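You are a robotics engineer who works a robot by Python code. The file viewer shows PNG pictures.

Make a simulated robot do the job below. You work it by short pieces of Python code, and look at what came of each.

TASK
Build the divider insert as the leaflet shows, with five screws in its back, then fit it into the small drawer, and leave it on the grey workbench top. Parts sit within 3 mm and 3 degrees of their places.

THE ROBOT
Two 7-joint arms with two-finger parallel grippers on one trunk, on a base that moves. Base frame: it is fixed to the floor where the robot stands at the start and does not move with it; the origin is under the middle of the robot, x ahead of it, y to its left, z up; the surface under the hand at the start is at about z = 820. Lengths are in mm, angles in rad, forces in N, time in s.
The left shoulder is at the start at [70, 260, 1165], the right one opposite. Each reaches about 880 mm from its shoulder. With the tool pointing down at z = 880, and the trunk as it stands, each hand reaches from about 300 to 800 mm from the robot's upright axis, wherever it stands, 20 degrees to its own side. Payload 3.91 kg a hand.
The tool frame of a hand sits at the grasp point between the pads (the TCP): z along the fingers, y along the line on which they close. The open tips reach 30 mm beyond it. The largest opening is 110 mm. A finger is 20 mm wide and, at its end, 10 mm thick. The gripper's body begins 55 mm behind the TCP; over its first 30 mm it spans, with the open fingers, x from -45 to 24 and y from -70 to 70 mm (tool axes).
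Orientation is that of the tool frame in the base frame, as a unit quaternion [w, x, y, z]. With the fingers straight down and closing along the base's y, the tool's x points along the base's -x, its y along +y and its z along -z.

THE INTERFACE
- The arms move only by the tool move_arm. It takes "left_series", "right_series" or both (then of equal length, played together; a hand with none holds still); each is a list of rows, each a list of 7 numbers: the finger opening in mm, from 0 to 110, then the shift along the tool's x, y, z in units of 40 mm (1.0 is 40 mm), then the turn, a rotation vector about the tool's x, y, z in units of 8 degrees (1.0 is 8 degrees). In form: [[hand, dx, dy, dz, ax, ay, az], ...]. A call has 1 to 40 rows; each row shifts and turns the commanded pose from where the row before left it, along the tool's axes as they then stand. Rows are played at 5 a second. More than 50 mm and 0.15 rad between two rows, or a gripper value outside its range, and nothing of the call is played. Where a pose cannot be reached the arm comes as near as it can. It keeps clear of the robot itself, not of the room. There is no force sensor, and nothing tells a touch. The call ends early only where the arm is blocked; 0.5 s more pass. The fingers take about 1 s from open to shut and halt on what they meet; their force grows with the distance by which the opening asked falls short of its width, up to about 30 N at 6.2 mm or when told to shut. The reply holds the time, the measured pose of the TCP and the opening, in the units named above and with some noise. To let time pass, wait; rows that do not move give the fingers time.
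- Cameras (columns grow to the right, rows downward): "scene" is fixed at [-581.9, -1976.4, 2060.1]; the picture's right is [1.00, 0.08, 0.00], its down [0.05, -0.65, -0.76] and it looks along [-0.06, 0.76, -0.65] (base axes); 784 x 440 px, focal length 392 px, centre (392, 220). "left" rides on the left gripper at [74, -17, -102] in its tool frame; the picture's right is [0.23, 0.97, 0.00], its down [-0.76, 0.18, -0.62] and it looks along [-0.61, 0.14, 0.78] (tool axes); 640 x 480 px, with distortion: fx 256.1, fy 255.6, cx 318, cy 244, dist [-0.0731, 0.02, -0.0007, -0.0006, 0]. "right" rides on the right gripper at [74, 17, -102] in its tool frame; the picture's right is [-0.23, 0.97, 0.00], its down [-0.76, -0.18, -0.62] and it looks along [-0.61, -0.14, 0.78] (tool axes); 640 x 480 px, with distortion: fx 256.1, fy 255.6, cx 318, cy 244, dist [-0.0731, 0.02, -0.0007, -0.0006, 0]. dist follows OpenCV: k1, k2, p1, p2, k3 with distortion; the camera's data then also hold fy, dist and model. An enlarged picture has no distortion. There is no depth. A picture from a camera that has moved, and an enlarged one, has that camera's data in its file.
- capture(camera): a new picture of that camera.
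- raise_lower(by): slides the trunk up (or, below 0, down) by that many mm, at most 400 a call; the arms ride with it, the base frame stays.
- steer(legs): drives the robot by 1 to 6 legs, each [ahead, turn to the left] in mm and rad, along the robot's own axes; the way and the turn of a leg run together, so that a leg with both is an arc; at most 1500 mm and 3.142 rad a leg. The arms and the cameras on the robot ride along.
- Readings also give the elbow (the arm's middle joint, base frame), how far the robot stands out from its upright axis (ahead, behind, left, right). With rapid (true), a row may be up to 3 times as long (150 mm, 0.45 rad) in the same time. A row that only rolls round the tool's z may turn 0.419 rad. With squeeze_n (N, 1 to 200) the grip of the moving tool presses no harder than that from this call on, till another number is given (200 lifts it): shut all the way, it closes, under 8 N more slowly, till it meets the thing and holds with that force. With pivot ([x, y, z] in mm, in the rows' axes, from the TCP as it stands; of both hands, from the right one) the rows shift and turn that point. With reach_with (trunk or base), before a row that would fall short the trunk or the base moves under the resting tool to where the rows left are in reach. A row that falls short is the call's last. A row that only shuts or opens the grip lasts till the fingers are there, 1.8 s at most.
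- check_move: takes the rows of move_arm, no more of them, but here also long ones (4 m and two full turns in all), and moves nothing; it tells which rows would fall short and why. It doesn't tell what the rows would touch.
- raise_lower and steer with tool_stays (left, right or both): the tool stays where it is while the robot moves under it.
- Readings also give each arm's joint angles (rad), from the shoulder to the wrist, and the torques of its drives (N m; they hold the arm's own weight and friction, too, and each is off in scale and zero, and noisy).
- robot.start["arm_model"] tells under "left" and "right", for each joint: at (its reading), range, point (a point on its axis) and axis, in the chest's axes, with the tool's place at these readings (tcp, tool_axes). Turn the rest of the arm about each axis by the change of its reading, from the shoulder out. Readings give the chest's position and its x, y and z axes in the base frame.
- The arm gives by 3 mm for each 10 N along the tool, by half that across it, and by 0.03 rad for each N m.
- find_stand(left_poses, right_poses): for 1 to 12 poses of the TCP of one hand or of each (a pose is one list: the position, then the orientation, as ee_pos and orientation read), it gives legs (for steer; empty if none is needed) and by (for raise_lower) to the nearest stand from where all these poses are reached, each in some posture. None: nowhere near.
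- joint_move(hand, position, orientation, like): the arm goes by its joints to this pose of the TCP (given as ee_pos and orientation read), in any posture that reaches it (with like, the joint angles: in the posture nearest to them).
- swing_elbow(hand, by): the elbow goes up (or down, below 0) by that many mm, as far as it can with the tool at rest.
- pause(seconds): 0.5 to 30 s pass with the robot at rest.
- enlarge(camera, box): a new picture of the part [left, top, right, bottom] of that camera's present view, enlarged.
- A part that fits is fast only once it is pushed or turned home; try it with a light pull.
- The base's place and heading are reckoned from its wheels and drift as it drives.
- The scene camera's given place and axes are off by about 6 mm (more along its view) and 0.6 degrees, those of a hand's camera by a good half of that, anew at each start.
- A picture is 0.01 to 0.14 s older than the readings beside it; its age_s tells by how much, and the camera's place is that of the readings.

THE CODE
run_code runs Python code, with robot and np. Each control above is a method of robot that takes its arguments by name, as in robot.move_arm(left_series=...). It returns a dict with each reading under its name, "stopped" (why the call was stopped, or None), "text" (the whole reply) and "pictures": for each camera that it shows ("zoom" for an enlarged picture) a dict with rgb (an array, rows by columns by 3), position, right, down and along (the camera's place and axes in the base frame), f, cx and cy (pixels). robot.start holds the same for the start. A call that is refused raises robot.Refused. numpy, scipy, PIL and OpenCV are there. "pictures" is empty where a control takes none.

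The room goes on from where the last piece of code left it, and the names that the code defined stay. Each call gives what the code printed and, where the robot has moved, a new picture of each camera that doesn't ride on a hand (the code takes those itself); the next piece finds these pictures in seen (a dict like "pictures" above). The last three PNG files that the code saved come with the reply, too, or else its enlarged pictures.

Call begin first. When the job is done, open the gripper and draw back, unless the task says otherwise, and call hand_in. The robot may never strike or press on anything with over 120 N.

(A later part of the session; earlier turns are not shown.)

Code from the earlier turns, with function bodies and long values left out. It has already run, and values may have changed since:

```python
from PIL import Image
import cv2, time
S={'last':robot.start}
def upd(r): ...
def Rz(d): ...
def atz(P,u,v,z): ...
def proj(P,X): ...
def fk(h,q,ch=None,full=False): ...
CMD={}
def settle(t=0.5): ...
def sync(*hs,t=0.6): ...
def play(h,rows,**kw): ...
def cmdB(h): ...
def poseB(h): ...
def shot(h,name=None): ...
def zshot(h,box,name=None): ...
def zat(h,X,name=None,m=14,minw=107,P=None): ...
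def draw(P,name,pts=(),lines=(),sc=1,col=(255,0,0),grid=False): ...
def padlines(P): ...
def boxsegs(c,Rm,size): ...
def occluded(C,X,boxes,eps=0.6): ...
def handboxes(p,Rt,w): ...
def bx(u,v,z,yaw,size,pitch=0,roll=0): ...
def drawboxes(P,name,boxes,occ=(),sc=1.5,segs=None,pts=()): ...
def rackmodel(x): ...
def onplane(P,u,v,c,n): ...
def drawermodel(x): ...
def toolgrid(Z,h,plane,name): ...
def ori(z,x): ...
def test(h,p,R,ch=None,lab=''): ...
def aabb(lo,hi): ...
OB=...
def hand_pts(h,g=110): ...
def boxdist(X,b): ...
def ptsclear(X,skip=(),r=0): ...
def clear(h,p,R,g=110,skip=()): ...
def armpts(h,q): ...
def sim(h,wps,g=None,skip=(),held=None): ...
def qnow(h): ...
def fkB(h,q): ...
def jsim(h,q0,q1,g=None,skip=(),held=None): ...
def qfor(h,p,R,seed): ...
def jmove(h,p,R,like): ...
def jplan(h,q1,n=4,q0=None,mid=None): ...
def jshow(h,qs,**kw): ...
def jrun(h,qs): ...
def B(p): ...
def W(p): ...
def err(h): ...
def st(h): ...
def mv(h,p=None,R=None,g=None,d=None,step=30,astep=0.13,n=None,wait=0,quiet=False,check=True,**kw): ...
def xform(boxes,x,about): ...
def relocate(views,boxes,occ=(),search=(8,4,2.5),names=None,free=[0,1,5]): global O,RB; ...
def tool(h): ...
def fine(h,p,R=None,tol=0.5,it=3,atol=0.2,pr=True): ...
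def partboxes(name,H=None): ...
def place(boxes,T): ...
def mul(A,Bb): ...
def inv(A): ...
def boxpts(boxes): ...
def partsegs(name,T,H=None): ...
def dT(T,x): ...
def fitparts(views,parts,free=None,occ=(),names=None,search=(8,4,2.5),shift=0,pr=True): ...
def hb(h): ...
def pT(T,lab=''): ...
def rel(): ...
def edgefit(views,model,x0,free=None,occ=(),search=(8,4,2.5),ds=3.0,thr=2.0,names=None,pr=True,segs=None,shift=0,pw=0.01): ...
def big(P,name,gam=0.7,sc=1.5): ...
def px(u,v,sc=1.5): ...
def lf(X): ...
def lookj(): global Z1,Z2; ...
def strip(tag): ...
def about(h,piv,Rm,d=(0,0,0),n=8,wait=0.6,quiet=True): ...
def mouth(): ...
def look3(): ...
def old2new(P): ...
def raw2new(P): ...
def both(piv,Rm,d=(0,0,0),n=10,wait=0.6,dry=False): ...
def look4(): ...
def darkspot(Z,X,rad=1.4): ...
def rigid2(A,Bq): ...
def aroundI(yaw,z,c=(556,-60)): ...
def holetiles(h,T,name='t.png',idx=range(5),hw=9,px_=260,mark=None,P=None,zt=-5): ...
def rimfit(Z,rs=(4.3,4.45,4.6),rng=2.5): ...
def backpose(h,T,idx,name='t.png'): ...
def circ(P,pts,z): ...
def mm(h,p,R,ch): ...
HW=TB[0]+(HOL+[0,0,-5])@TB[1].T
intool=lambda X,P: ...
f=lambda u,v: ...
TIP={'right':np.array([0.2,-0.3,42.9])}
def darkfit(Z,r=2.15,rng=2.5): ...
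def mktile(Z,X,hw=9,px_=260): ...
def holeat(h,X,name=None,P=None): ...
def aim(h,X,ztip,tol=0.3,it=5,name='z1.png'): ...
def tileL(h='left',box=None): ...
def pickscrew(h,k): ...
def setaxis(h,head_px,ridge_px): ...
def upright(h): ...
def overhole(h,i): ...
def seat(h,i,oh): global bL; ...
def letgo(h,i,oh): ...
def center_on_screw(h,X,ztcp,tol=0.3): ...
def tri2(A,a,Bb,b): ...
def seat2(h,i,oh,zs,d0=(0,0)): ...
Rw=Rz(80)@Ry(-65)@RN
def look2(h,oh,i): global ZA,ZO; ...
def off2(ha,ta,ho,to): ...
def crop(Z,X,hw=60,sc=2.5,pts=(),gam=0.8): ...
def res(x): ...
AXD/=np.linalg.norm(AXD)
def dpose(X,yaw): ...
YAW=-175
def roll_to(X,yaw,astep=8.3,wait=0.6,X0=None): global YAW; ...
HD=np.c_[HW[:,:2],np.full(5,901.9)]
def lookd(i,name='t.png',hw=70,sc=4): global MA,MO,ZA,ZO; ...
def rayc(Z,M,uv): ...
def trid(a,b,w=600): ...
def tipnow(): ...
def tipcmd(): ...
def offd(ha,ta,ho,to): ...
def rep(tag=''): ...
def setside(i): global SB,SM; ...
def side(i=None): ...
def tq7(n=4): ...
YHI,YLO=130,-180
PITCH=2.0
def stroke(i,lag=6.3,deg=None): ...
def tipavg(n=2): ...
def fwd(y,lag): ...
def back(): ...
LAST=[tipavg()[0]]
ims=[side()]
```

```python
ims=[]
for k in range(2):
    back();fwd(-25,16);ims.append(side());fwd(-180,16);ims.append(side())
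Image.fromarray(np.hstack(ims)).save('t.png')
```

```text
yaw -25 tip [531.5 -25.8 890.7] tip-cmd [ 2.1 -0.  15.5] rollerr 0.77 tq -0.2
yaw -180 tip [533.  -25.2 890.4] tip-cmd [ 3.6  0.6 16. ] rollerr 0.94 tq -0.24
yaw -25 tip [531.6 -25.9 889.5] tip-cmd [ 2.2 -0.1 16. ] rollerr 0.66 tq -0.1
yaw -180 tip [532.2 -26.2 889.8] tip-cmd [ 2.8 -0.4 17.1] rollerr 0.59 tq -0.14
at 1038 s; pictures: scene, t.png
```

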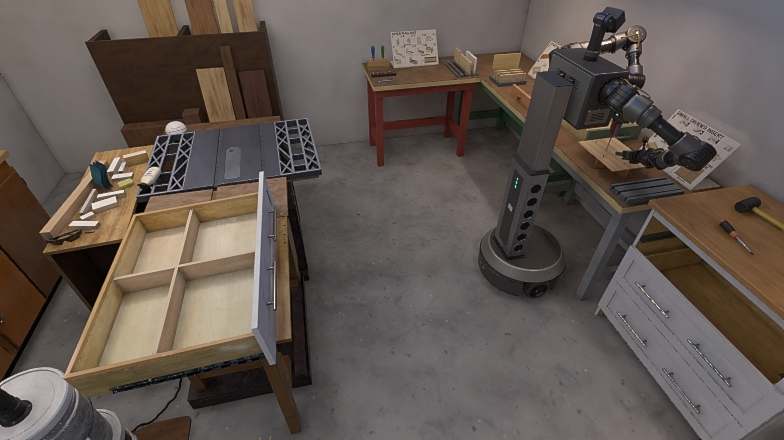

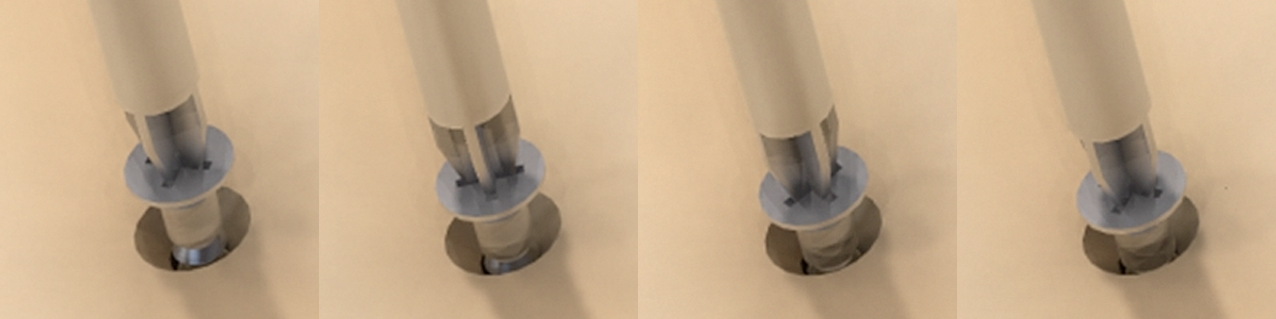

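```python
ims=[]
back()
for y in (52,-25,-102,-180):
    fwd(y,19);ims.append(side())
Image.fromarray(np.hstack(ims)).save('t.png')
```

```text
yaw 52 tip [531.8 -26.1 889. ] tip-cmd [ 2.4 -0.3 18.7] rollerr 1.5 tq -0.22
yaw -25 tip [531.1 -26.  888.6] tip-cmd [ 1.7 -0.3 18.7] rollerr 1.23 tq -0.2
yaw -102 tip [531.3 -25.7 888.6] tip-cmd [ 1.9  0.1 19. ] rollerr 0.88 tq -0.23
yaw -180 tip [532.6 -25.9 889.6] tip-cmd [ 3.2 -0.1 20.6] rollerr 0.36 tq 0.02
at 1061 s; pictures: scene, t.png
```

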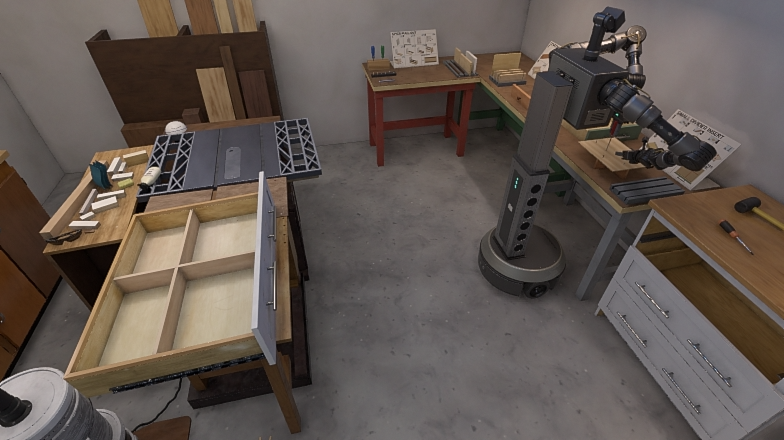

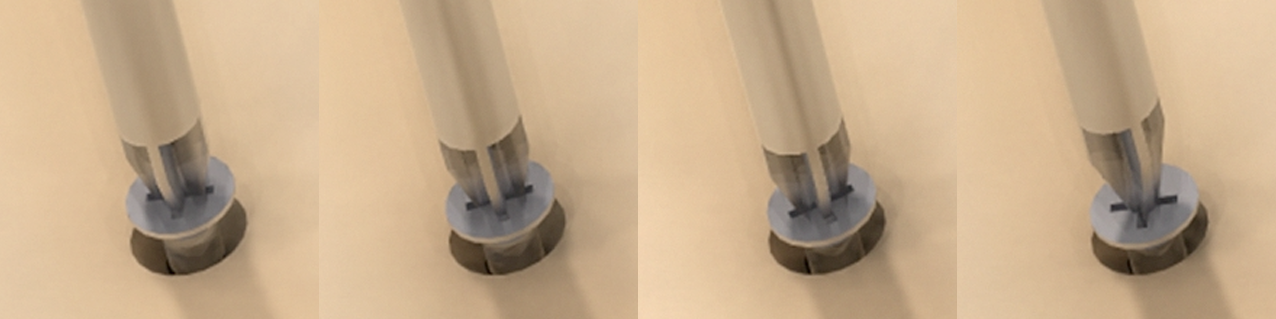

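```python
roll_to(tipcmd(),90,wait=0.6);rep()
tl=np.mean([(settle(0.5),S['last']['left_joint torques'])[1] for k in range(4)],0);print(tl.round(2))
p,R=tool('left');X=p+R@TIP['left'];print('tool axis tilt',np.degrees((R@AXD)[:2]).round(2))
ZL=zat('left',[X,X+[0,0,90]],m=12,minw=107);draw(ZL,'z1.png',pts=[X+R@AXD*-k for k in (0,9,30,60)],sc=1.5,col=(0,255,0))
ZR=zat('right',[X,X+[0,0,90]],m=12,minw=107);draw(ZR,'z2.png',pts=[X+R@AXD*-k for k in (0,9,30,60,80)],lines=[np.array([X+[6,0,0],X+[6,0,90]])],sc=1.5,col=(0,255,0))
```

```text
tip [532.4 -26.4 887.9] tip-cmd [ 3.  -0.7 18.8] yaw 90.6 q7 1.96 tq7 0.1
[21.94  1.49  7.88  0.49  0.24 -0.38 -0.03]
tool axis tilt [0.59 0.18]
at 1070 s; pictures: scene, z1.png, z2.png
```

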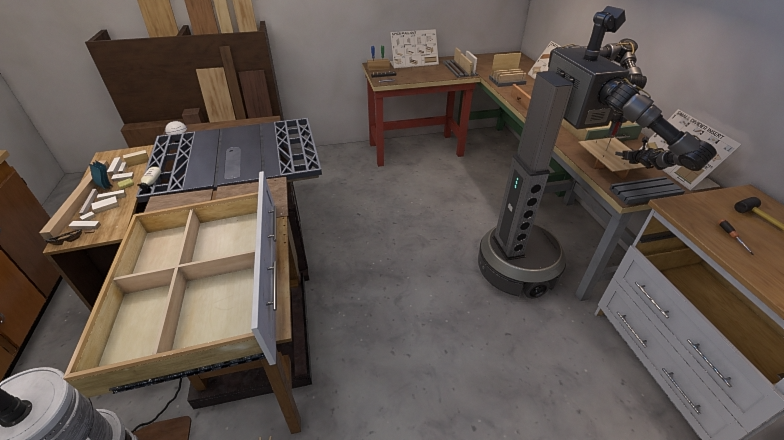

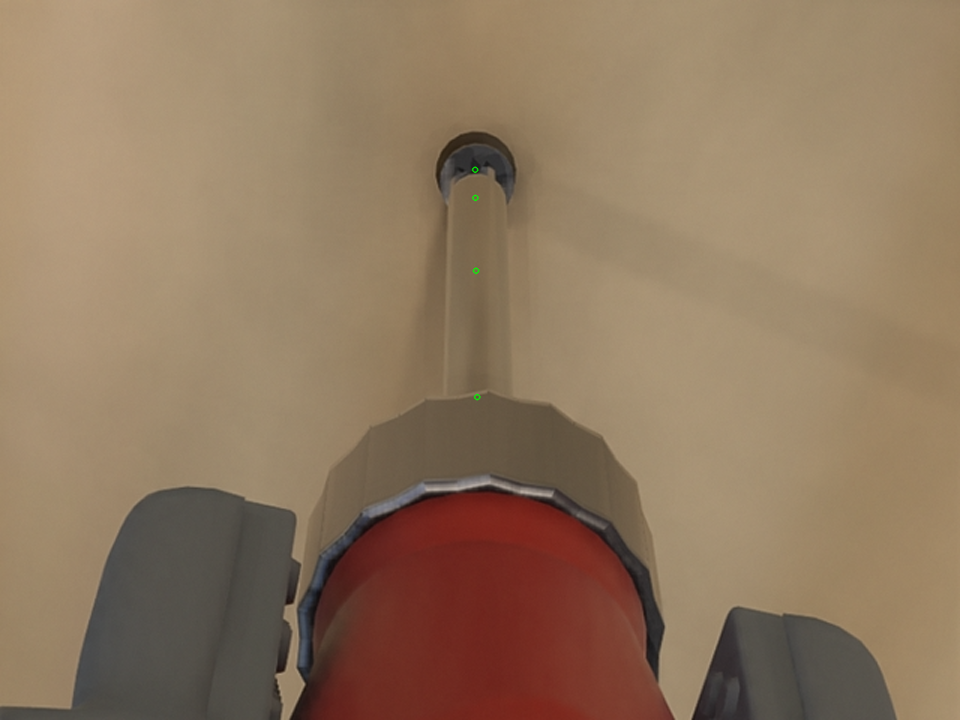

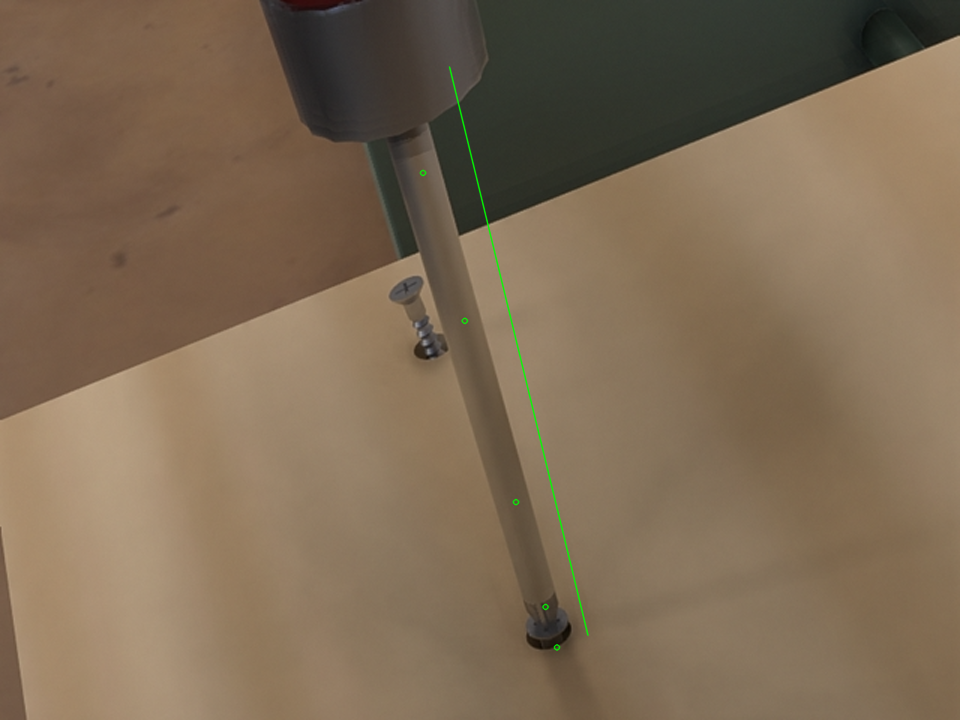

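```python
def tqs(n=3): return np.mean([(settle(0.5),S['last']['left_joint torques'])[1] for k in range(n)],0)
q=np.array(S['last']['left_joint angles']);P_,R_,pts,axs=fk('left',q,None,True);Jz=np.cross(axs,P_-pts)[:,2]/1000;print(Jz.round(3))
out=[]
for dz in (0,6,6,-6,-6):
    if dz: mv('left',d=[0,0,dz],step=1.2,quiet=True)
    t_=tqs();l=tipnow()[2]-tipcmd()[2];out.append((l,t_));print(round(l,1),t_.round(2),'F',round(-(t_-tl)@Jz/(Jz@Jz),1))
```

```text
[ 0.318  0.019  0.229  0.009 -0.004 -0.001  0.   ]
18.8 [21.76  1.69  7.74  0.18  0.2  -0.44 -0.05] F 0.6
17.6 [23.63  1.08  8.5   0.49  0.01  0.    0.01] F -4.4
17.9 [23.65  1.51  9.16  0.48 -0.    0.02  0.02] F -5.4
18.3 [23.94  1.56  9.09  0.53  0.02 -0.02 -0.  ] F -5.9
19.3 [22.6   2.13  7.72  0.63 -0.37  0.1   0.05] F -1.2
at 1083 s; pictures: scene
```

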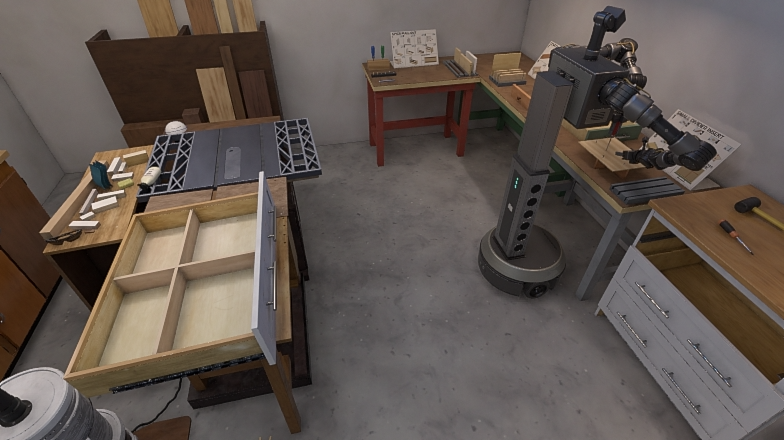

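```python
T0=(out[1][1]+out[2][1]+out[3][1])/3
def Fz():
    return -(np.array(S['last']['left_joint torques'])-T0)@Jz/(Jz@Jz)
def zz(): return poseB('left')[0][2]
ims=[side()]
print('start',round(Fz(),1),round(zz(),1))
mv('left',d=[0,0,-4],step=1,quiet=True);print('push4',round(Fz(),1),round(zz(),1));print(S['last']['text'][:600])
for k in range(3): settle(0.5);print(' pause',round(Fz(),1),round(zz(),1))
for k in range(2):
    play('left',[[0,0,0,0,0,0,0]]*3);print('zero rows',round(Fz(),1),round(zz(),1));settle(0.5);print(' pause',round(Fz(),1),round(zz(),1))
ims.append(side());Image.fromarray(np.hstack(ims)).save('t.png')
```

```text
start 5.0 1030.0
push4 22.1 1029.9
clock: 1083.7
left_ee_pos: [516.3, 127.0, 1029.9]
left_orientation: [-0.003, 0.595, 0.804, 0.006]
left_width: 26.4
left_joint angles: [1.658, 0.037, -1.965, 2.011, -1.192, -0.082, 1.948]
left_joint torques: [16.72, 0.65, 3.88, 0.36, 0.05, -0.22, -0.05]
left_elbow: [517.0, 336.0, 1386.9]
right_ee_pos: [541.2, -31.0, 964.4]
right_orientation: [-0.402, 0.563, 0.627, 0.358]
right_width: 59.6
right_joint angles: [0.981, 0.906, -1.967, 2.035, 0.084, 0.033, -2.36]
right_joint torques: [7.9, 2.79, 5.47, 6.98, 1.28, 0.74, 0.15]
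right_elbow: [576.9, -463.7, 1213.9]
left joints allow a turn about the too
 pause 19.2 1029.9
 pause 17.5 1029.9
 pause 19.1 1029.9
zero rows 17.1 1029.9
 pause 18.6 1029.9
zero rows 16.0 1029.9
 pause 17.1 1029.9
at 1088 s; pictures: scene, t.png
```

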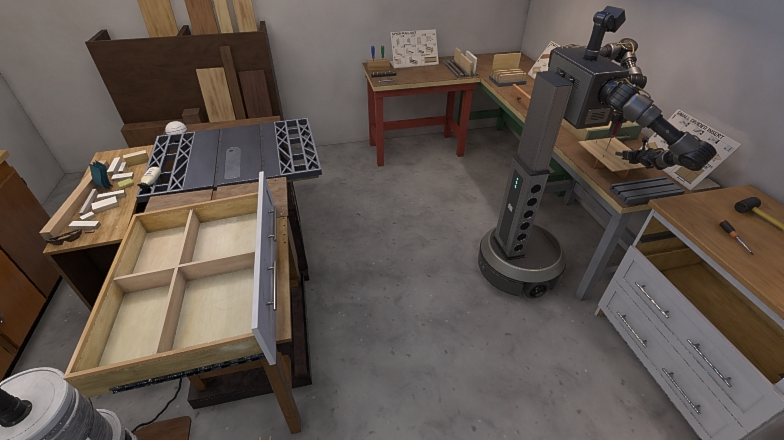

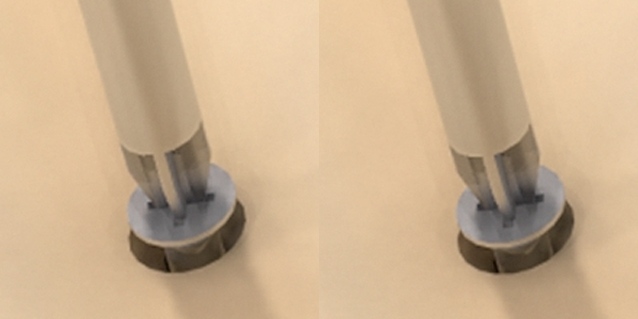

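```python
mv('left',d=[0,0,-4],step=1,quiet=True);print('push4',round(Fz(),1),round(zz(),1));print(S['last']['text'][560:])
for k in range(3): settle(0.5);print(' pause',round(Fz(),1),round(zz(),1))
for k in range(2):
    play('left',[[0,0,0,0,0,0,0]]*3);print('zero rows',round(Fz(),1),round(zz(),1));settle(0.5);print(' pause',round(Fz(),1),round(zz(),1))
```

```text
push4 34.2 1029.8
]
left joints allow a turn about the tool's z of: [5.061, -1.047]
trunk travel left (down, up): [-872.0, 68.0]
robot x, y, heading: [160.4, -22.9, 0.29]
stands out: [514.0, 284.0, 328.0, 616.0]
chest position: [154.9, -25.9, 1364.7]
chest axes: [[0.9583, 0.2858, 0.0015], [-0.2858, 0.9583, 0.0002], [-0.0014, -0.0007, 1.0]]
 pause 29.2 1029.8
 pause 29.9 1029.8
 pause 29.4 1029.8
zero rows 31.1 1029.8
 pause 29.8 1029.8
zero rows 30.7 1029.7
 pause 29.9 1029.7
at 1093 s; pictures: scene
```

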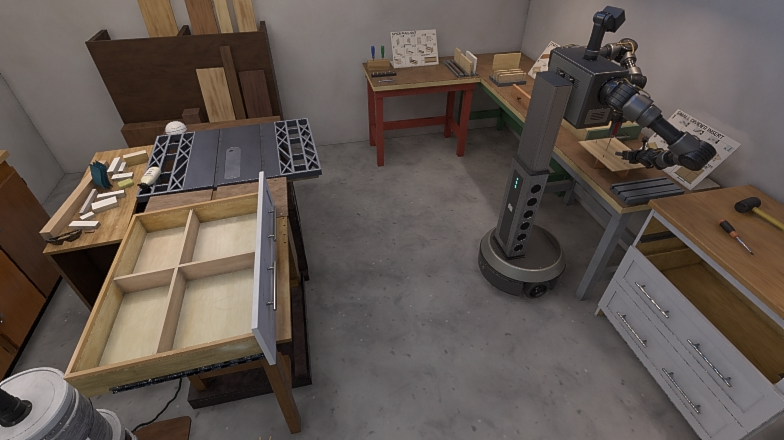

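```python
CMD['left']=(CMD['left'][0]+[0,0,15.4],CMD['left'][1])
def Fz(n=2,wait=True):
    q=np.array(S['last']['left_joint angles']);P_,R_,pts,axs=fk('left',q,None,True);J=np.cross(axs,P_-pts)[:,2]/1000;v=[]
    for k in range(n):
        if wait: settle(0.5)
        v.append(S['last']['left_joint torques'])
    v=np.mean(v,0);return -(v-T0)@J/(J@J),v[6]
def spin(deg,per=12):
    """deg>0: clockwise seen from above"""
    global YAW
    n=int(np.ceil(abs(deg)/per));a=round(deg/n/8,2);piv=[round(float(x),2) for x in TIP['left']]
    r=upd(robot.move_arm(left_series=[[0,0,0,0,0,0,a]]*n,pivot=piv))
    if r['stopped'] or 'short' in r['text']: raise RuntimeError(r['text'])
    p,R=CMD['left'];R1=R@Rz(a*8*n);CMD['left']=(p+R@piv-R1@piv,R1);YAW-=a*8*n
def status(tag=''):
    F,q=Fz();t=tipnow();print(tag,'yaw',round(YAW),'tip',t.round(1),'tip-cmd',(t-tipcmd()).round(1),'F',round(F,1),'tq',round(q,2),'rollerr',err('left')[1][2].round(2));return F,q,t
mv('left',d=[0,0,2],step=1,quiet=True);status();ims=[side()]
for k in range(3):
    spin(80);status();ims.append(side())
Image.fromarray(np.hstack(ims)).save('t.png')
```

```text
yaw 90 tip [532.5 -26.6 887.4] tip-cmd [ 3.1 -0.8  9. ] F 24.3 tq 0.0 rollerr 0.44
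 yaw 10 tip [532.1 -27.  887. ] tip-cmd [ 2.7 -1.2  8.6] F 18.1 tq -0.3 rollerr 0.96
 yaw -70 tip [532.1 -25.3 886.7] tip-cmd [2.7 0.5 8.2] F 20.5 tq -0.22 rollerr 1.04
 yaw -150 tip [532.5 -26.  887. ] tip-cmd [ 3.1 -0.3  8.5] F 18.4 tq -0.29 rollerr 1.08
at 1102 s; pictures: scene, t.png
```

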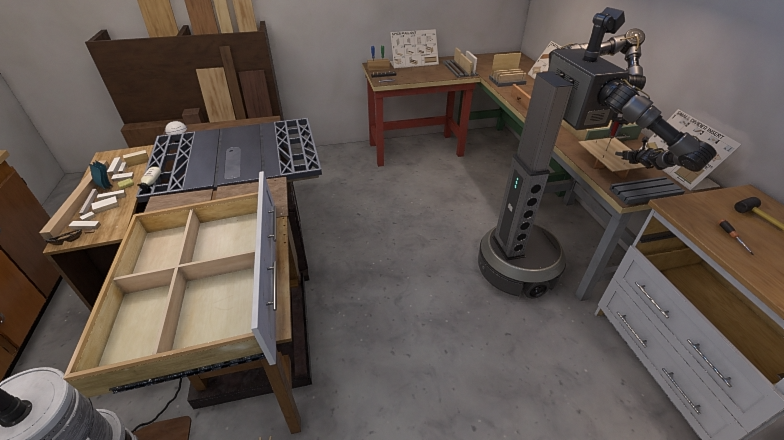

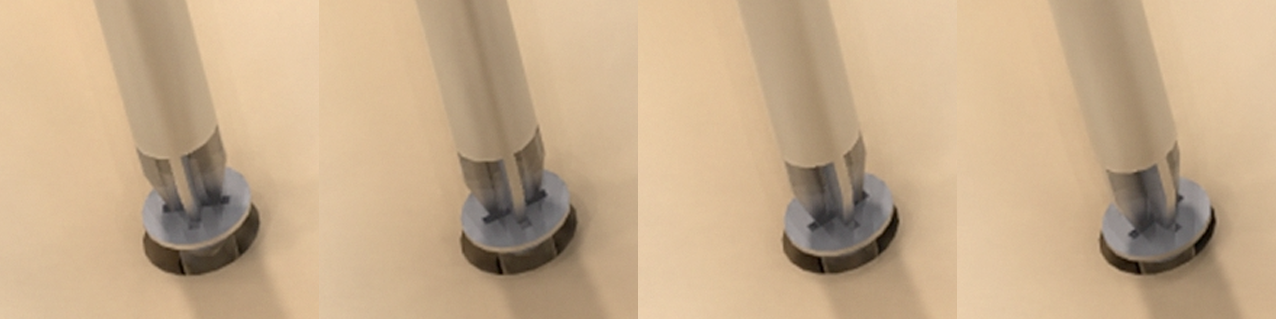

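```python
spin(-264,per=22);mv('left',d=[0,0,-1.6],step=0.8,quiet=True);status();ims=[]
for k in range(4):
    spin(48);F,q,t=status();ims.append(side())
    if q<-0.5: break
Image.fromarray(np.hstack(ims)).save('t.png')
```

```text
yaw 114 tip [532.7 -26.1 886.5] tip-cmd [ 3.3 -0.3  9.6] F 22.4 tq 0.0 rollerr 0.51
 yaw 66 tip [532.8 -26.7 886.1] tip-cmd [ 3.4 -0.9  9.2] F 24.3 tq -0.34 rollerr 1.04
 yaw 18 tip [532.1 -26.3 885.7] tip-cmd [ 2.7 -0.5  8.8] F 22.9 tq -0.33 rollerr 0.96
 yaw -30 tip [532.2 -26.9 885.5] tip-cmd [ 2.8 -1.1  8.7] F 20.2 tq -0.22 rollerr 1.17
 yaw -78 tip [531.6 -26.3 885.2] tip-cmd [ 2.2 -0.5  8.4] F 21.7 tq -0.31 rollerr 1.18
at 1116 s; pictures: scene, t.png
```

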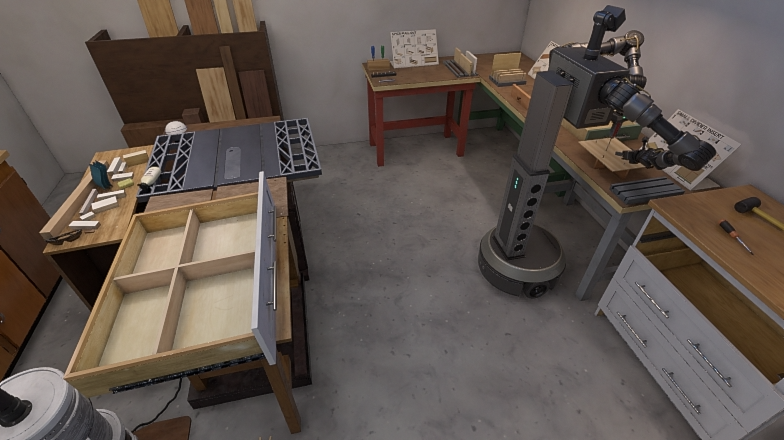

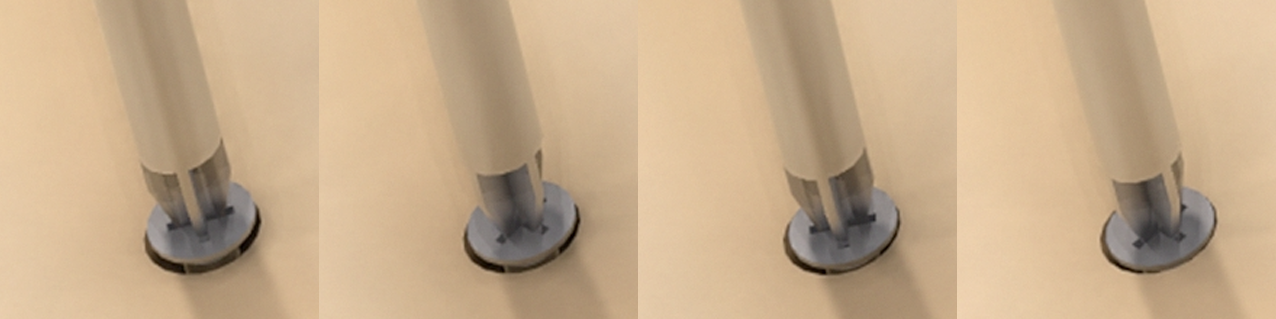

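```python
ims=[]
for k in range(4):
    spin(24,per=8);F,q,t=status();ims.append(side())
    if q<-0.5 or err('left')[1][2]>1.8: break
Image.fromarray(np.hstack(ims)).save('t.png')
```

```text
yaw -102 tip [532.2 -26.7 885.2] tip-cmd [ 2.8 -0.9  8.3] F 20.5 tq -0.32 rollerr 0.96
 yaw -126 tip [532.3 -26.2 884.9] tip-cmd [ 2.9 -0.4  8. ] F 17.2 tq -0.28 rollerr 0.72
 yaw -150 tip [532.9 -26.1 885. ] tip-cmd [ 3.5 -0.3  8.1] F 22.4 tq -0.33 rollerr 0.98
 yaw -174 tip [532.  -26.6 884.5] tip-cmd [ 2.6 -0.8  7.7] F 20.5 tq -0.39 rollerr 0.89
at 1124 s; pictures: scene, t.png
```

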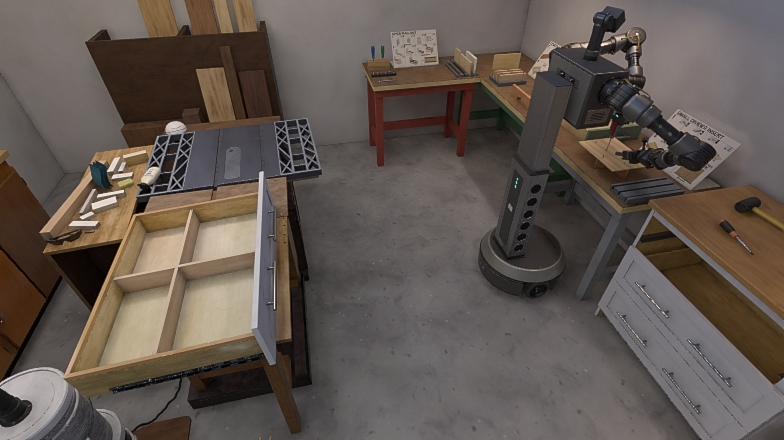

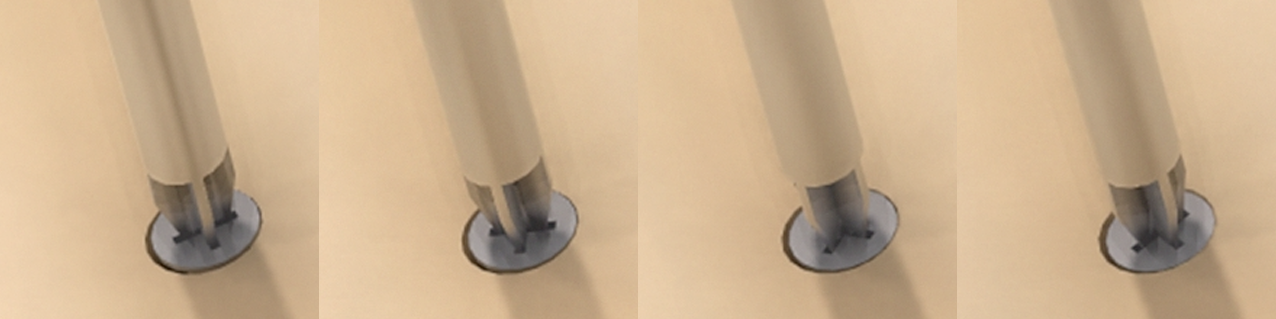

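```python
spin(-176,per=22);ims=[]
for k in range(4):
    spin(16,per=8);F,q,t=status();ims.append(side())
    if q<-0.5 or err('left')[1][2]>1.8: break
Image.fromarray(np.hstack(ims)).save('t.png')
```

```text
yaw -14 tip [532.5 -26.2 884.4] tip-cmd [ 3.1 -0.5  7.6] F 17.6 tq -0.3 rollerr 1.01
 yaw -30 tip [532.7 -26.9 884.8] tip-cmd [ 3.3 -1.1  7.9] F 18.1 tq -0.51 rollerr 1.06
at 1130 s; pictures: scene, t.png
```

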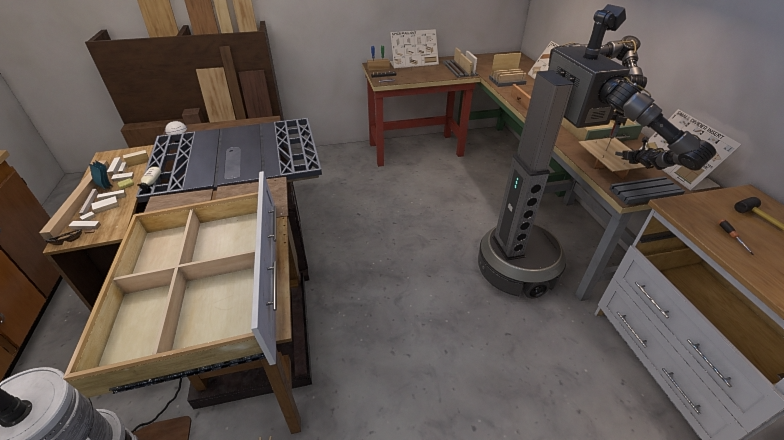

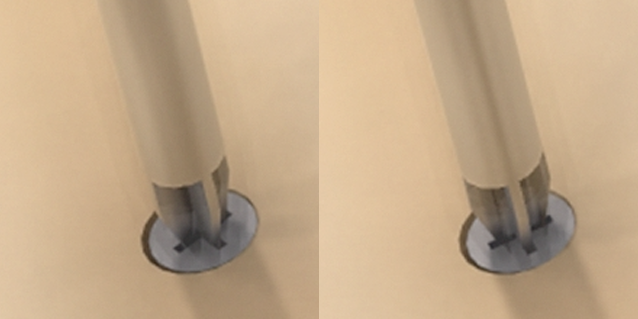

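```python
print(Fz(5));ims=[side()]
spin(12,per=6);status();print(Fz(5));ims.append(side())
Image.fromarray(np.hstack(ims)).save('t.png')
```

```text
(np.float64(16.03775797598427), np.float64(-0.368))
 yaw -42 tip [532.8 -27.3 884.7] tip-cmd [ 3.4 -1.5  7.8] F 19.2 tq -0.51 rollerr 1.32
(np.float64(19.166428474769987), np.float64(-0.44399999999999995))
at 1136 s; pictures: scene, t.png
```

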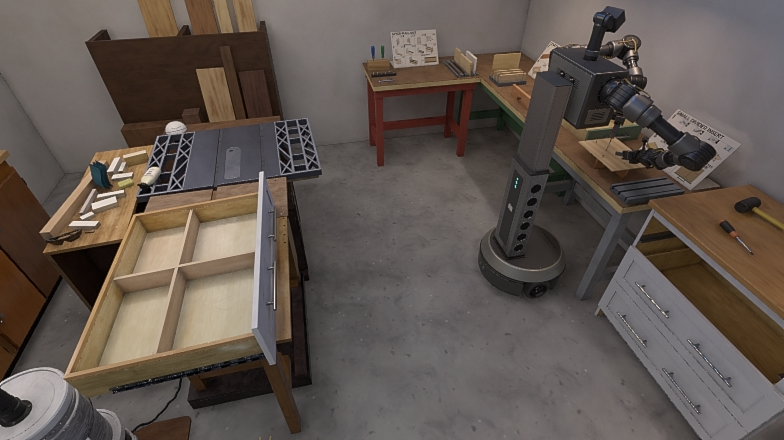

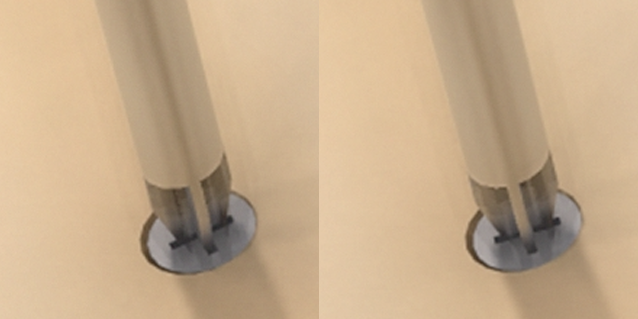

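```python
P0=shot('right');ims=[side()]
spin(12,per=6);status();print(Fz(5));ims.append(side())
Image.fromarray(np.hstack(ims)).save('t.png');P1=shot('right')
Image.fromarray(np.dstack([P0['rgb'][...,1],P1['rgb'][...,1],P1['rgb'][...,1]])).resize((960,720)).save('z1.png')
```

```text
yaw -54 tip [534.2 -25.9 884.6] tip-cmd [ 4.8 -0.1  7.7] F 19.1 tq -0.38 rollerr 0.96
(np.float64(19.961711076881116), np.float64(-0.392))
at 1141 s; pictures: scene, t.png, z1.png
```

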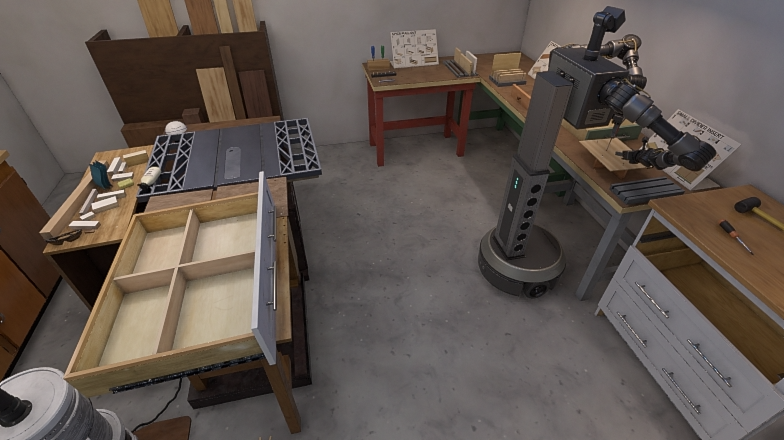

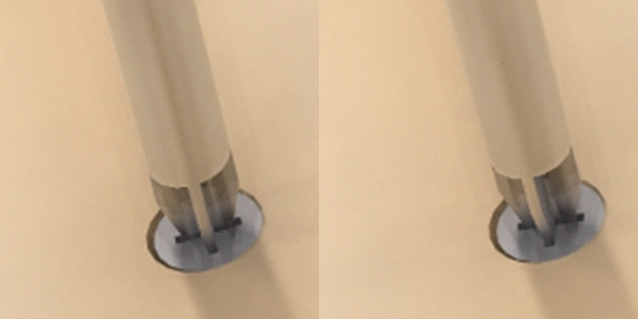

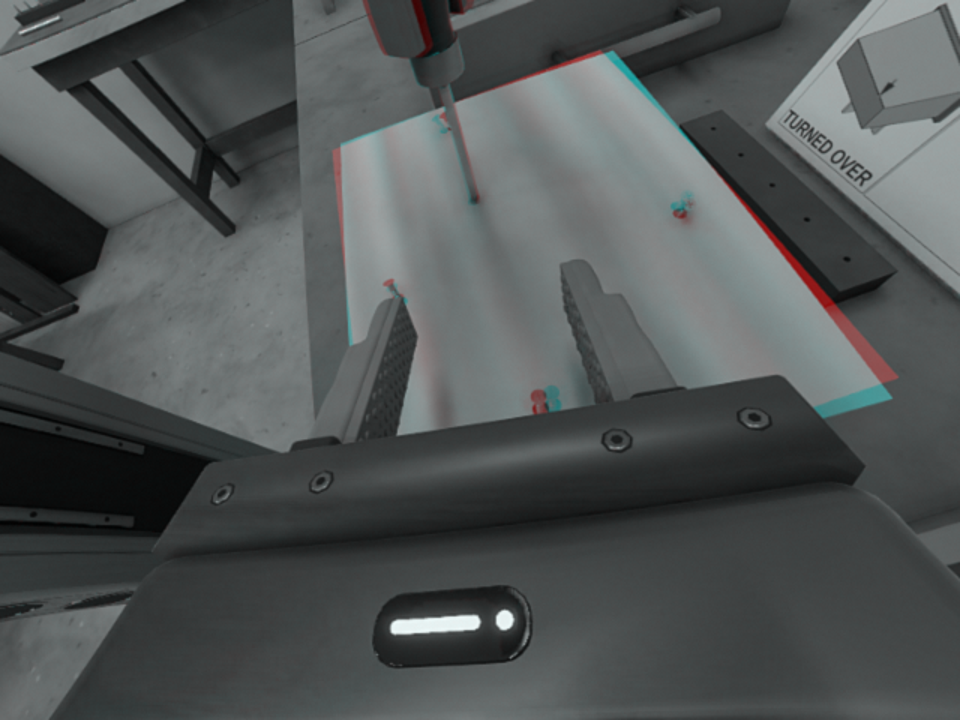

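```python
spin(-8,per=8);mv('left',d=[1.5,-0.5,-6],step=1,quiet=True);status()
P0=shot('right');ims=[side()]
spin(16,per=4);status();print(Fz(4));ims.append(side())
Image.fromarray(np.hstack(ims)).save('t.png');P1=shot('right')
def diffimg(P0,P1,name='z1.png'): Image.fromarray(np.dstack([P0['rgb'][...,1],P1['rgb'][...,1],P1['rgb'][...,1]])).resize((960,720)).save(name)
diffimg(P0,P1)
```

```text
yaw -46 tip [535.2 -27.5 884.1] tip-cmd [ 4.3 -1.3 13.2] F 38.0 tq 0.05 rollerr 0.36
 yaw -62 tip [535.  -27.1 882.8] tip-cmd [ 4.1 -0.8 11.9] F 33.5 tq -0.8 rollerr 2.0
(np.float64(34.339419621368215), np.float64(-0.9099999999999999))
at 1148 s; pictures: scene, t.png, z1.png
```

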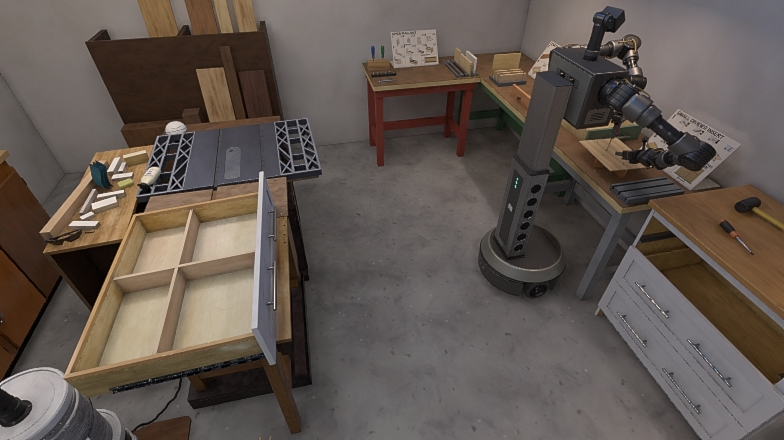

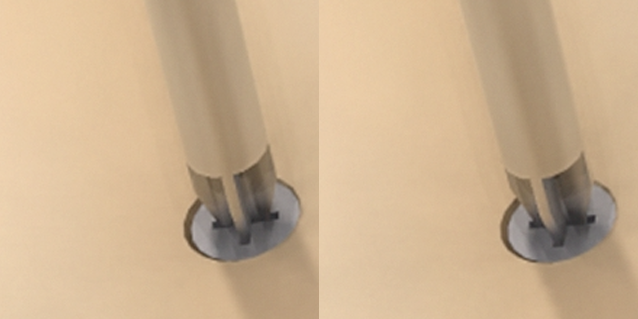

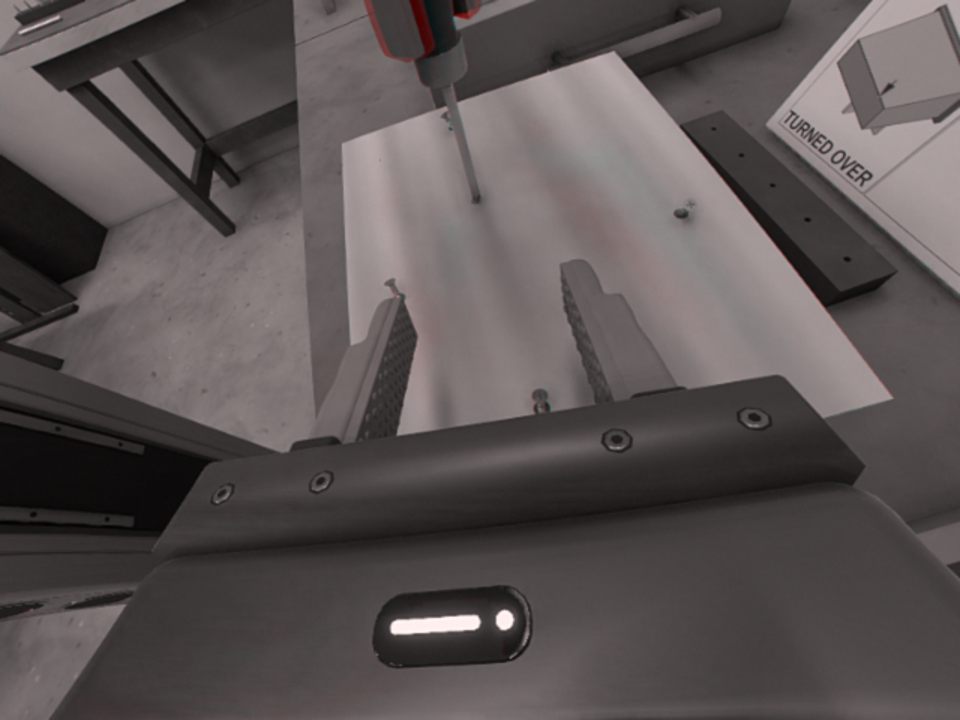

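```python
spin(-16,per=8);mv('left',d=[0,0,9],step=1.5,quiet=True);status();mv('left',d=[0,0,25],step=4,wait=0.6,quiet=True);status()
p,R=tool('left');X=p+R@TIP['left']
ZA=zat('left',[X],m=10,minw=60);ZO=zat('right',[X],m=10,minw=60);a,MA=crop(ZA,X,100,3,pts=[X]);b,MO=crop(ZO,X,100,3,pts=[X]);Image.fromarray(np.hstack([a,b])).save('t.png')
P=shot('right');big(P,'z1.png')
```

```text
yaw -46 tip [535.5 -27.1 882.3] tip-cmd [ 4.6 -0.9  2.5] F 8.5 tq 0.04 rollerr 0.25
 yaw -46 tip [533.9 -26.2 906.5] tip-cmd [3.  0.1 1.6] F 0.4 tq 0.02 rollerr 0.25
at 1155 s; pictures: scene, t.png, z1.png
```

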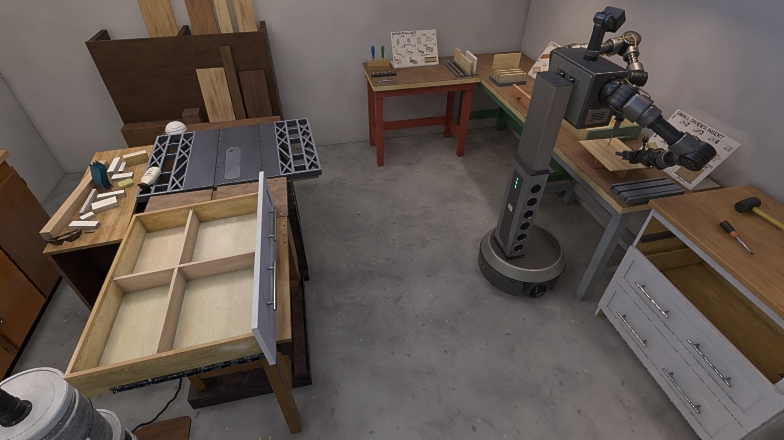

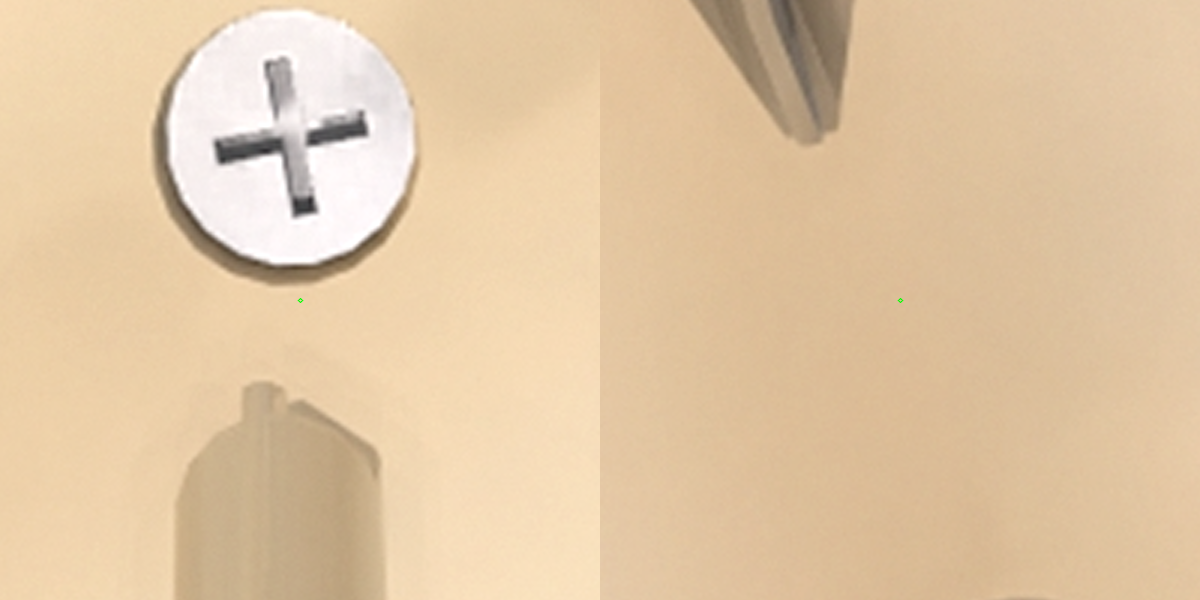

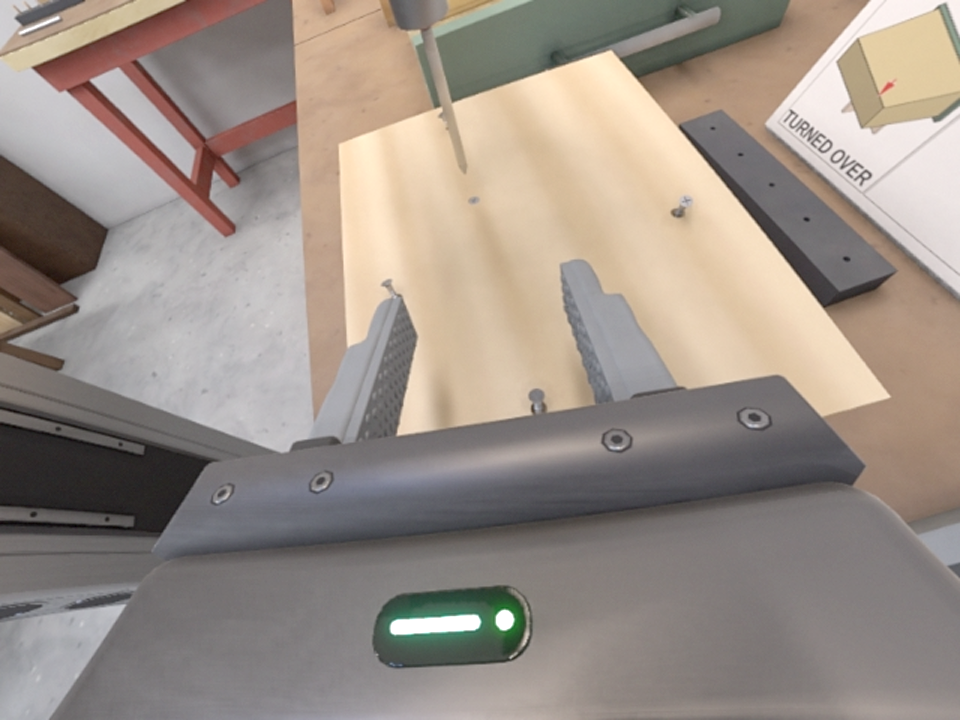

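```python
A_,B_=trid((279,408),(812,135));print(intool(A_,ZA),intool(B_,ZA));TIP['left']=intool((A_+B_)/2,ZA)
P=shot('right');est=[atz(P,*px(*uv),890) for uv in [(539,408),(473,200),(447,127),(398,296),(678,213)]];print(np.array(est).round(1))
tiles=[]
for X in [est[0],est[2],est[3],est[4]]:
    Z=zat('right',[X+[0,0,5]],m=14,minw=80);sc=300/(30*Z['f']/np.linalg.norm(X-Z['position']));t,M=crop(Z,X+[0,0,5],150/sc,sc)
    q_=[M@np.r_[proj(Z,X+[0,0,z])[0],1] for z in (0,14)];cv2.line(t,tuple(int(v) for v in q_[0]),tuple(int(v) for v in q_[1]),(0,255,0),1);tiles.append(cv2.resize(t,(300,300)))
Image.fromarray(np.hstack(tiles)).save('t.png')
```

```text
[ -3.461  -0.055 135.059] [ -3.856   0.154 134.914]
[[ 524.  -184.   890. ]
 [ 533.1  -24.   890. ]
 [ 536.7   72.3  890. ]
 [ 466.1  -83.3  890. ]
 [ 644.5  -96.7  890. ]]
at 1155 s; pictures: t.png
```

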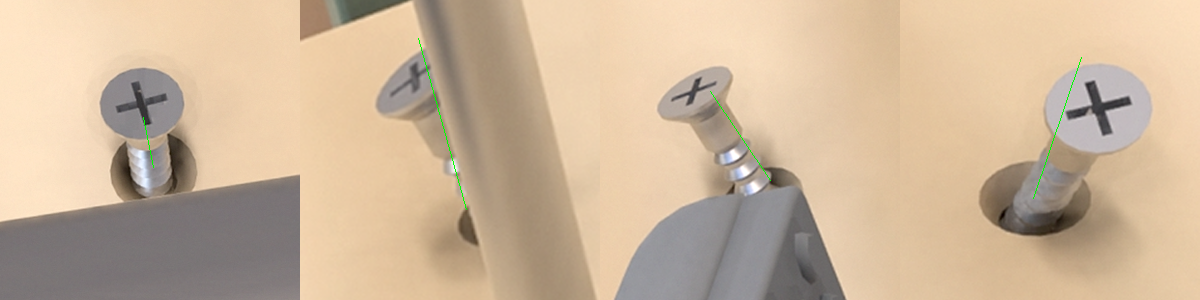

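```python
Rfix=np.eye(3);AXD=np.array([-0.019,0,1.])
for i,X in zip(range(5),est): HW[i]=X+[1,0,0];HD[i]=np.r_[HW[i][:2],901.7]
OB['screws']=[(np.r_[HW[i][:2],896],np.eye(3),np.array([8,8,13.])) for i in (0,2,3,4)]
sync();p,R=cmdB('left');YAW=np.degrees(np.arctan2(R[1,0],R[0,0]));print(YAW)
def goto(X,yaw,step=20,wait=0.6):
    global YAW
    while abs(yaw-YAW)>1e-6 or True:
        y=YAW+np.clip(yaw-YAW,-170,170);mv('left',*dpose(X,y),step=step,astep=0.145,quiet=True);YAW=y
        if abs(y-yaw)<1e-6: break
    if wait: settle(wait)
goto(tipcmd()*[1,1,0]+[0,0,935],YAW,wait=0)
goto(np.r_[HD[2][:2],935],90,wait=0);goto(np.r_[HD[2][:2],917],90)
sim('right',[([514,-92,968],Rw)]);mv('right',[514,-92,968],Rw,step=20,wait=0.6)
def lookd(i,name='t.png',dz=-4):
    global ZA,ZO,MA,MO
    C=HD[i]+[0,0,dz];ZA=zat('left',[C],m=10,minw=60);ZO=zat('right',[C],m=10,minw=60);X=ZA['tp']+ZA['tR']@TIP['left']
    a,MA=crop(ZA,C,100,3,pts=[X]);b,MO=crop(ZO,C,120,2.5,pts=[X])
    Image.fromarray(np.hstack([a,b])).save(name);print('tip',X.round(2),'err',err('left')[0].round(1))
lookd(2)
```

```text
-45.984305891034865
[514. -92. 968.] hand (43.2, 'screws') arm (90.3, 'chest') load  other 140 q [ 0.97  0.69 -1.92  2.04  0.07 -0.18 -2.3 ] e 0
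every row is in reach
R B [516.3 -90.7 970.1] x [0.07 0.42 0.9 ] z [ 0.159  0.89  -0.428] w 59.6 err [2.3 1.3 2.1] [-0.38 -0.12 -0.04] q [ 0.96  0.69 -1.89  2.04  0.04 -0.2  -2.29]
tip [537.85  71.93 918.16] err [-0.7 -0.8  0.9]
at 1164 s; pictures: scene, t.png
```

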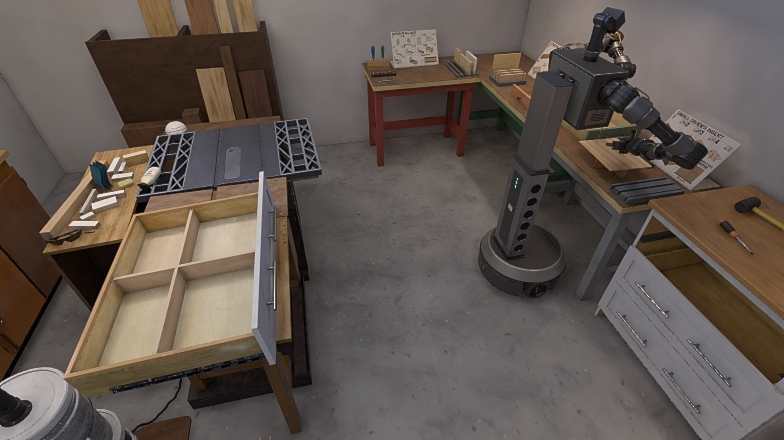

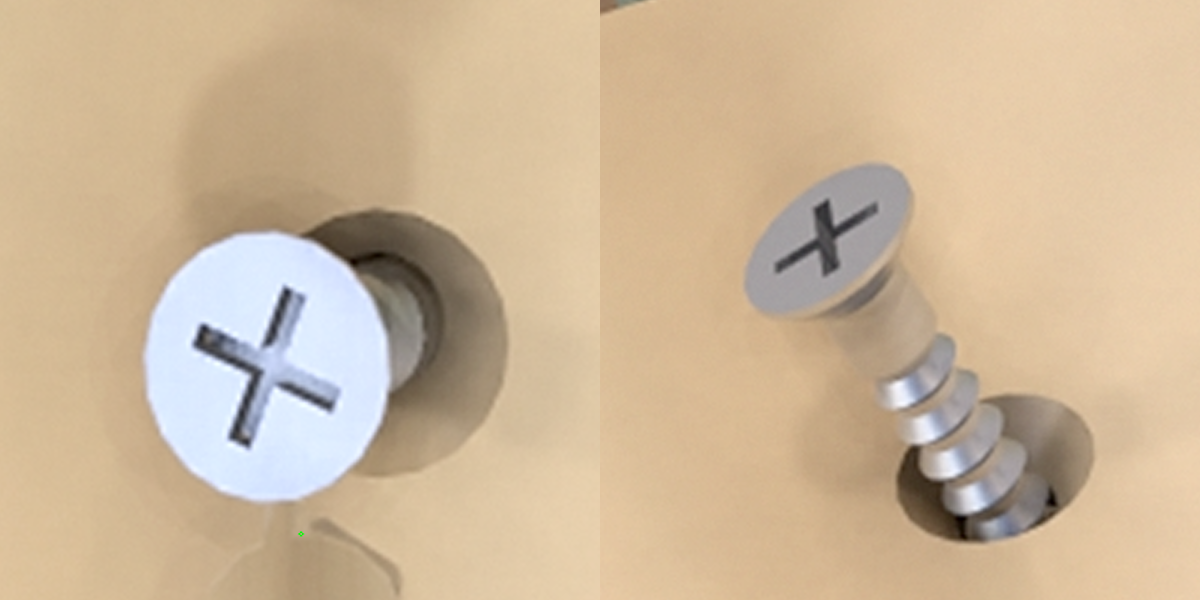

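```python
def lean(i,hl,hr,cl,cr):
    H=trid(hl,hr);C=trid(cl,cr);d=(H[0]+H[1]-C[0]-C[1])/2;HD[i]=H[0];HW[i]=np.r_[C[0][:2],890]
    print('head',H[0].round(2),'hole',C[0].round(2),'gap',(H[0]-H[1]).round(2),'head-hole',d.round(2));return d
d=lean(2,(267,367),(828,238),(375,343),(995,468))
```

```text
head [536.87  71.49 902.36] hole [540.85  69.48 890.76] gap [ 1.36 -0.03  0.1 ] head-hole [-3.99  2.01 11.61]
at 1164 s; pictures: none, as the robot has not moved
```

```python
def hover(i,dz=2.0,it=3):
    for k in range(it):
        e=HD[i]+[0,0,dz+(3 if k==0 else 0)]-tipnow()
        if k and np.linalg.norm(e[:2])<0.45 and abs(e[2])<0.6: break
        mv('left',d=e,step=3,wait=0.7,quiet=True)
spin(32,per=16);hover(2,2.5);lookd(2)
```

```text
tip [535.94  69.69 904.62] err [ 0.4 -0.7 -1.6]
at 1169 s; pictures: scene, t.png
```

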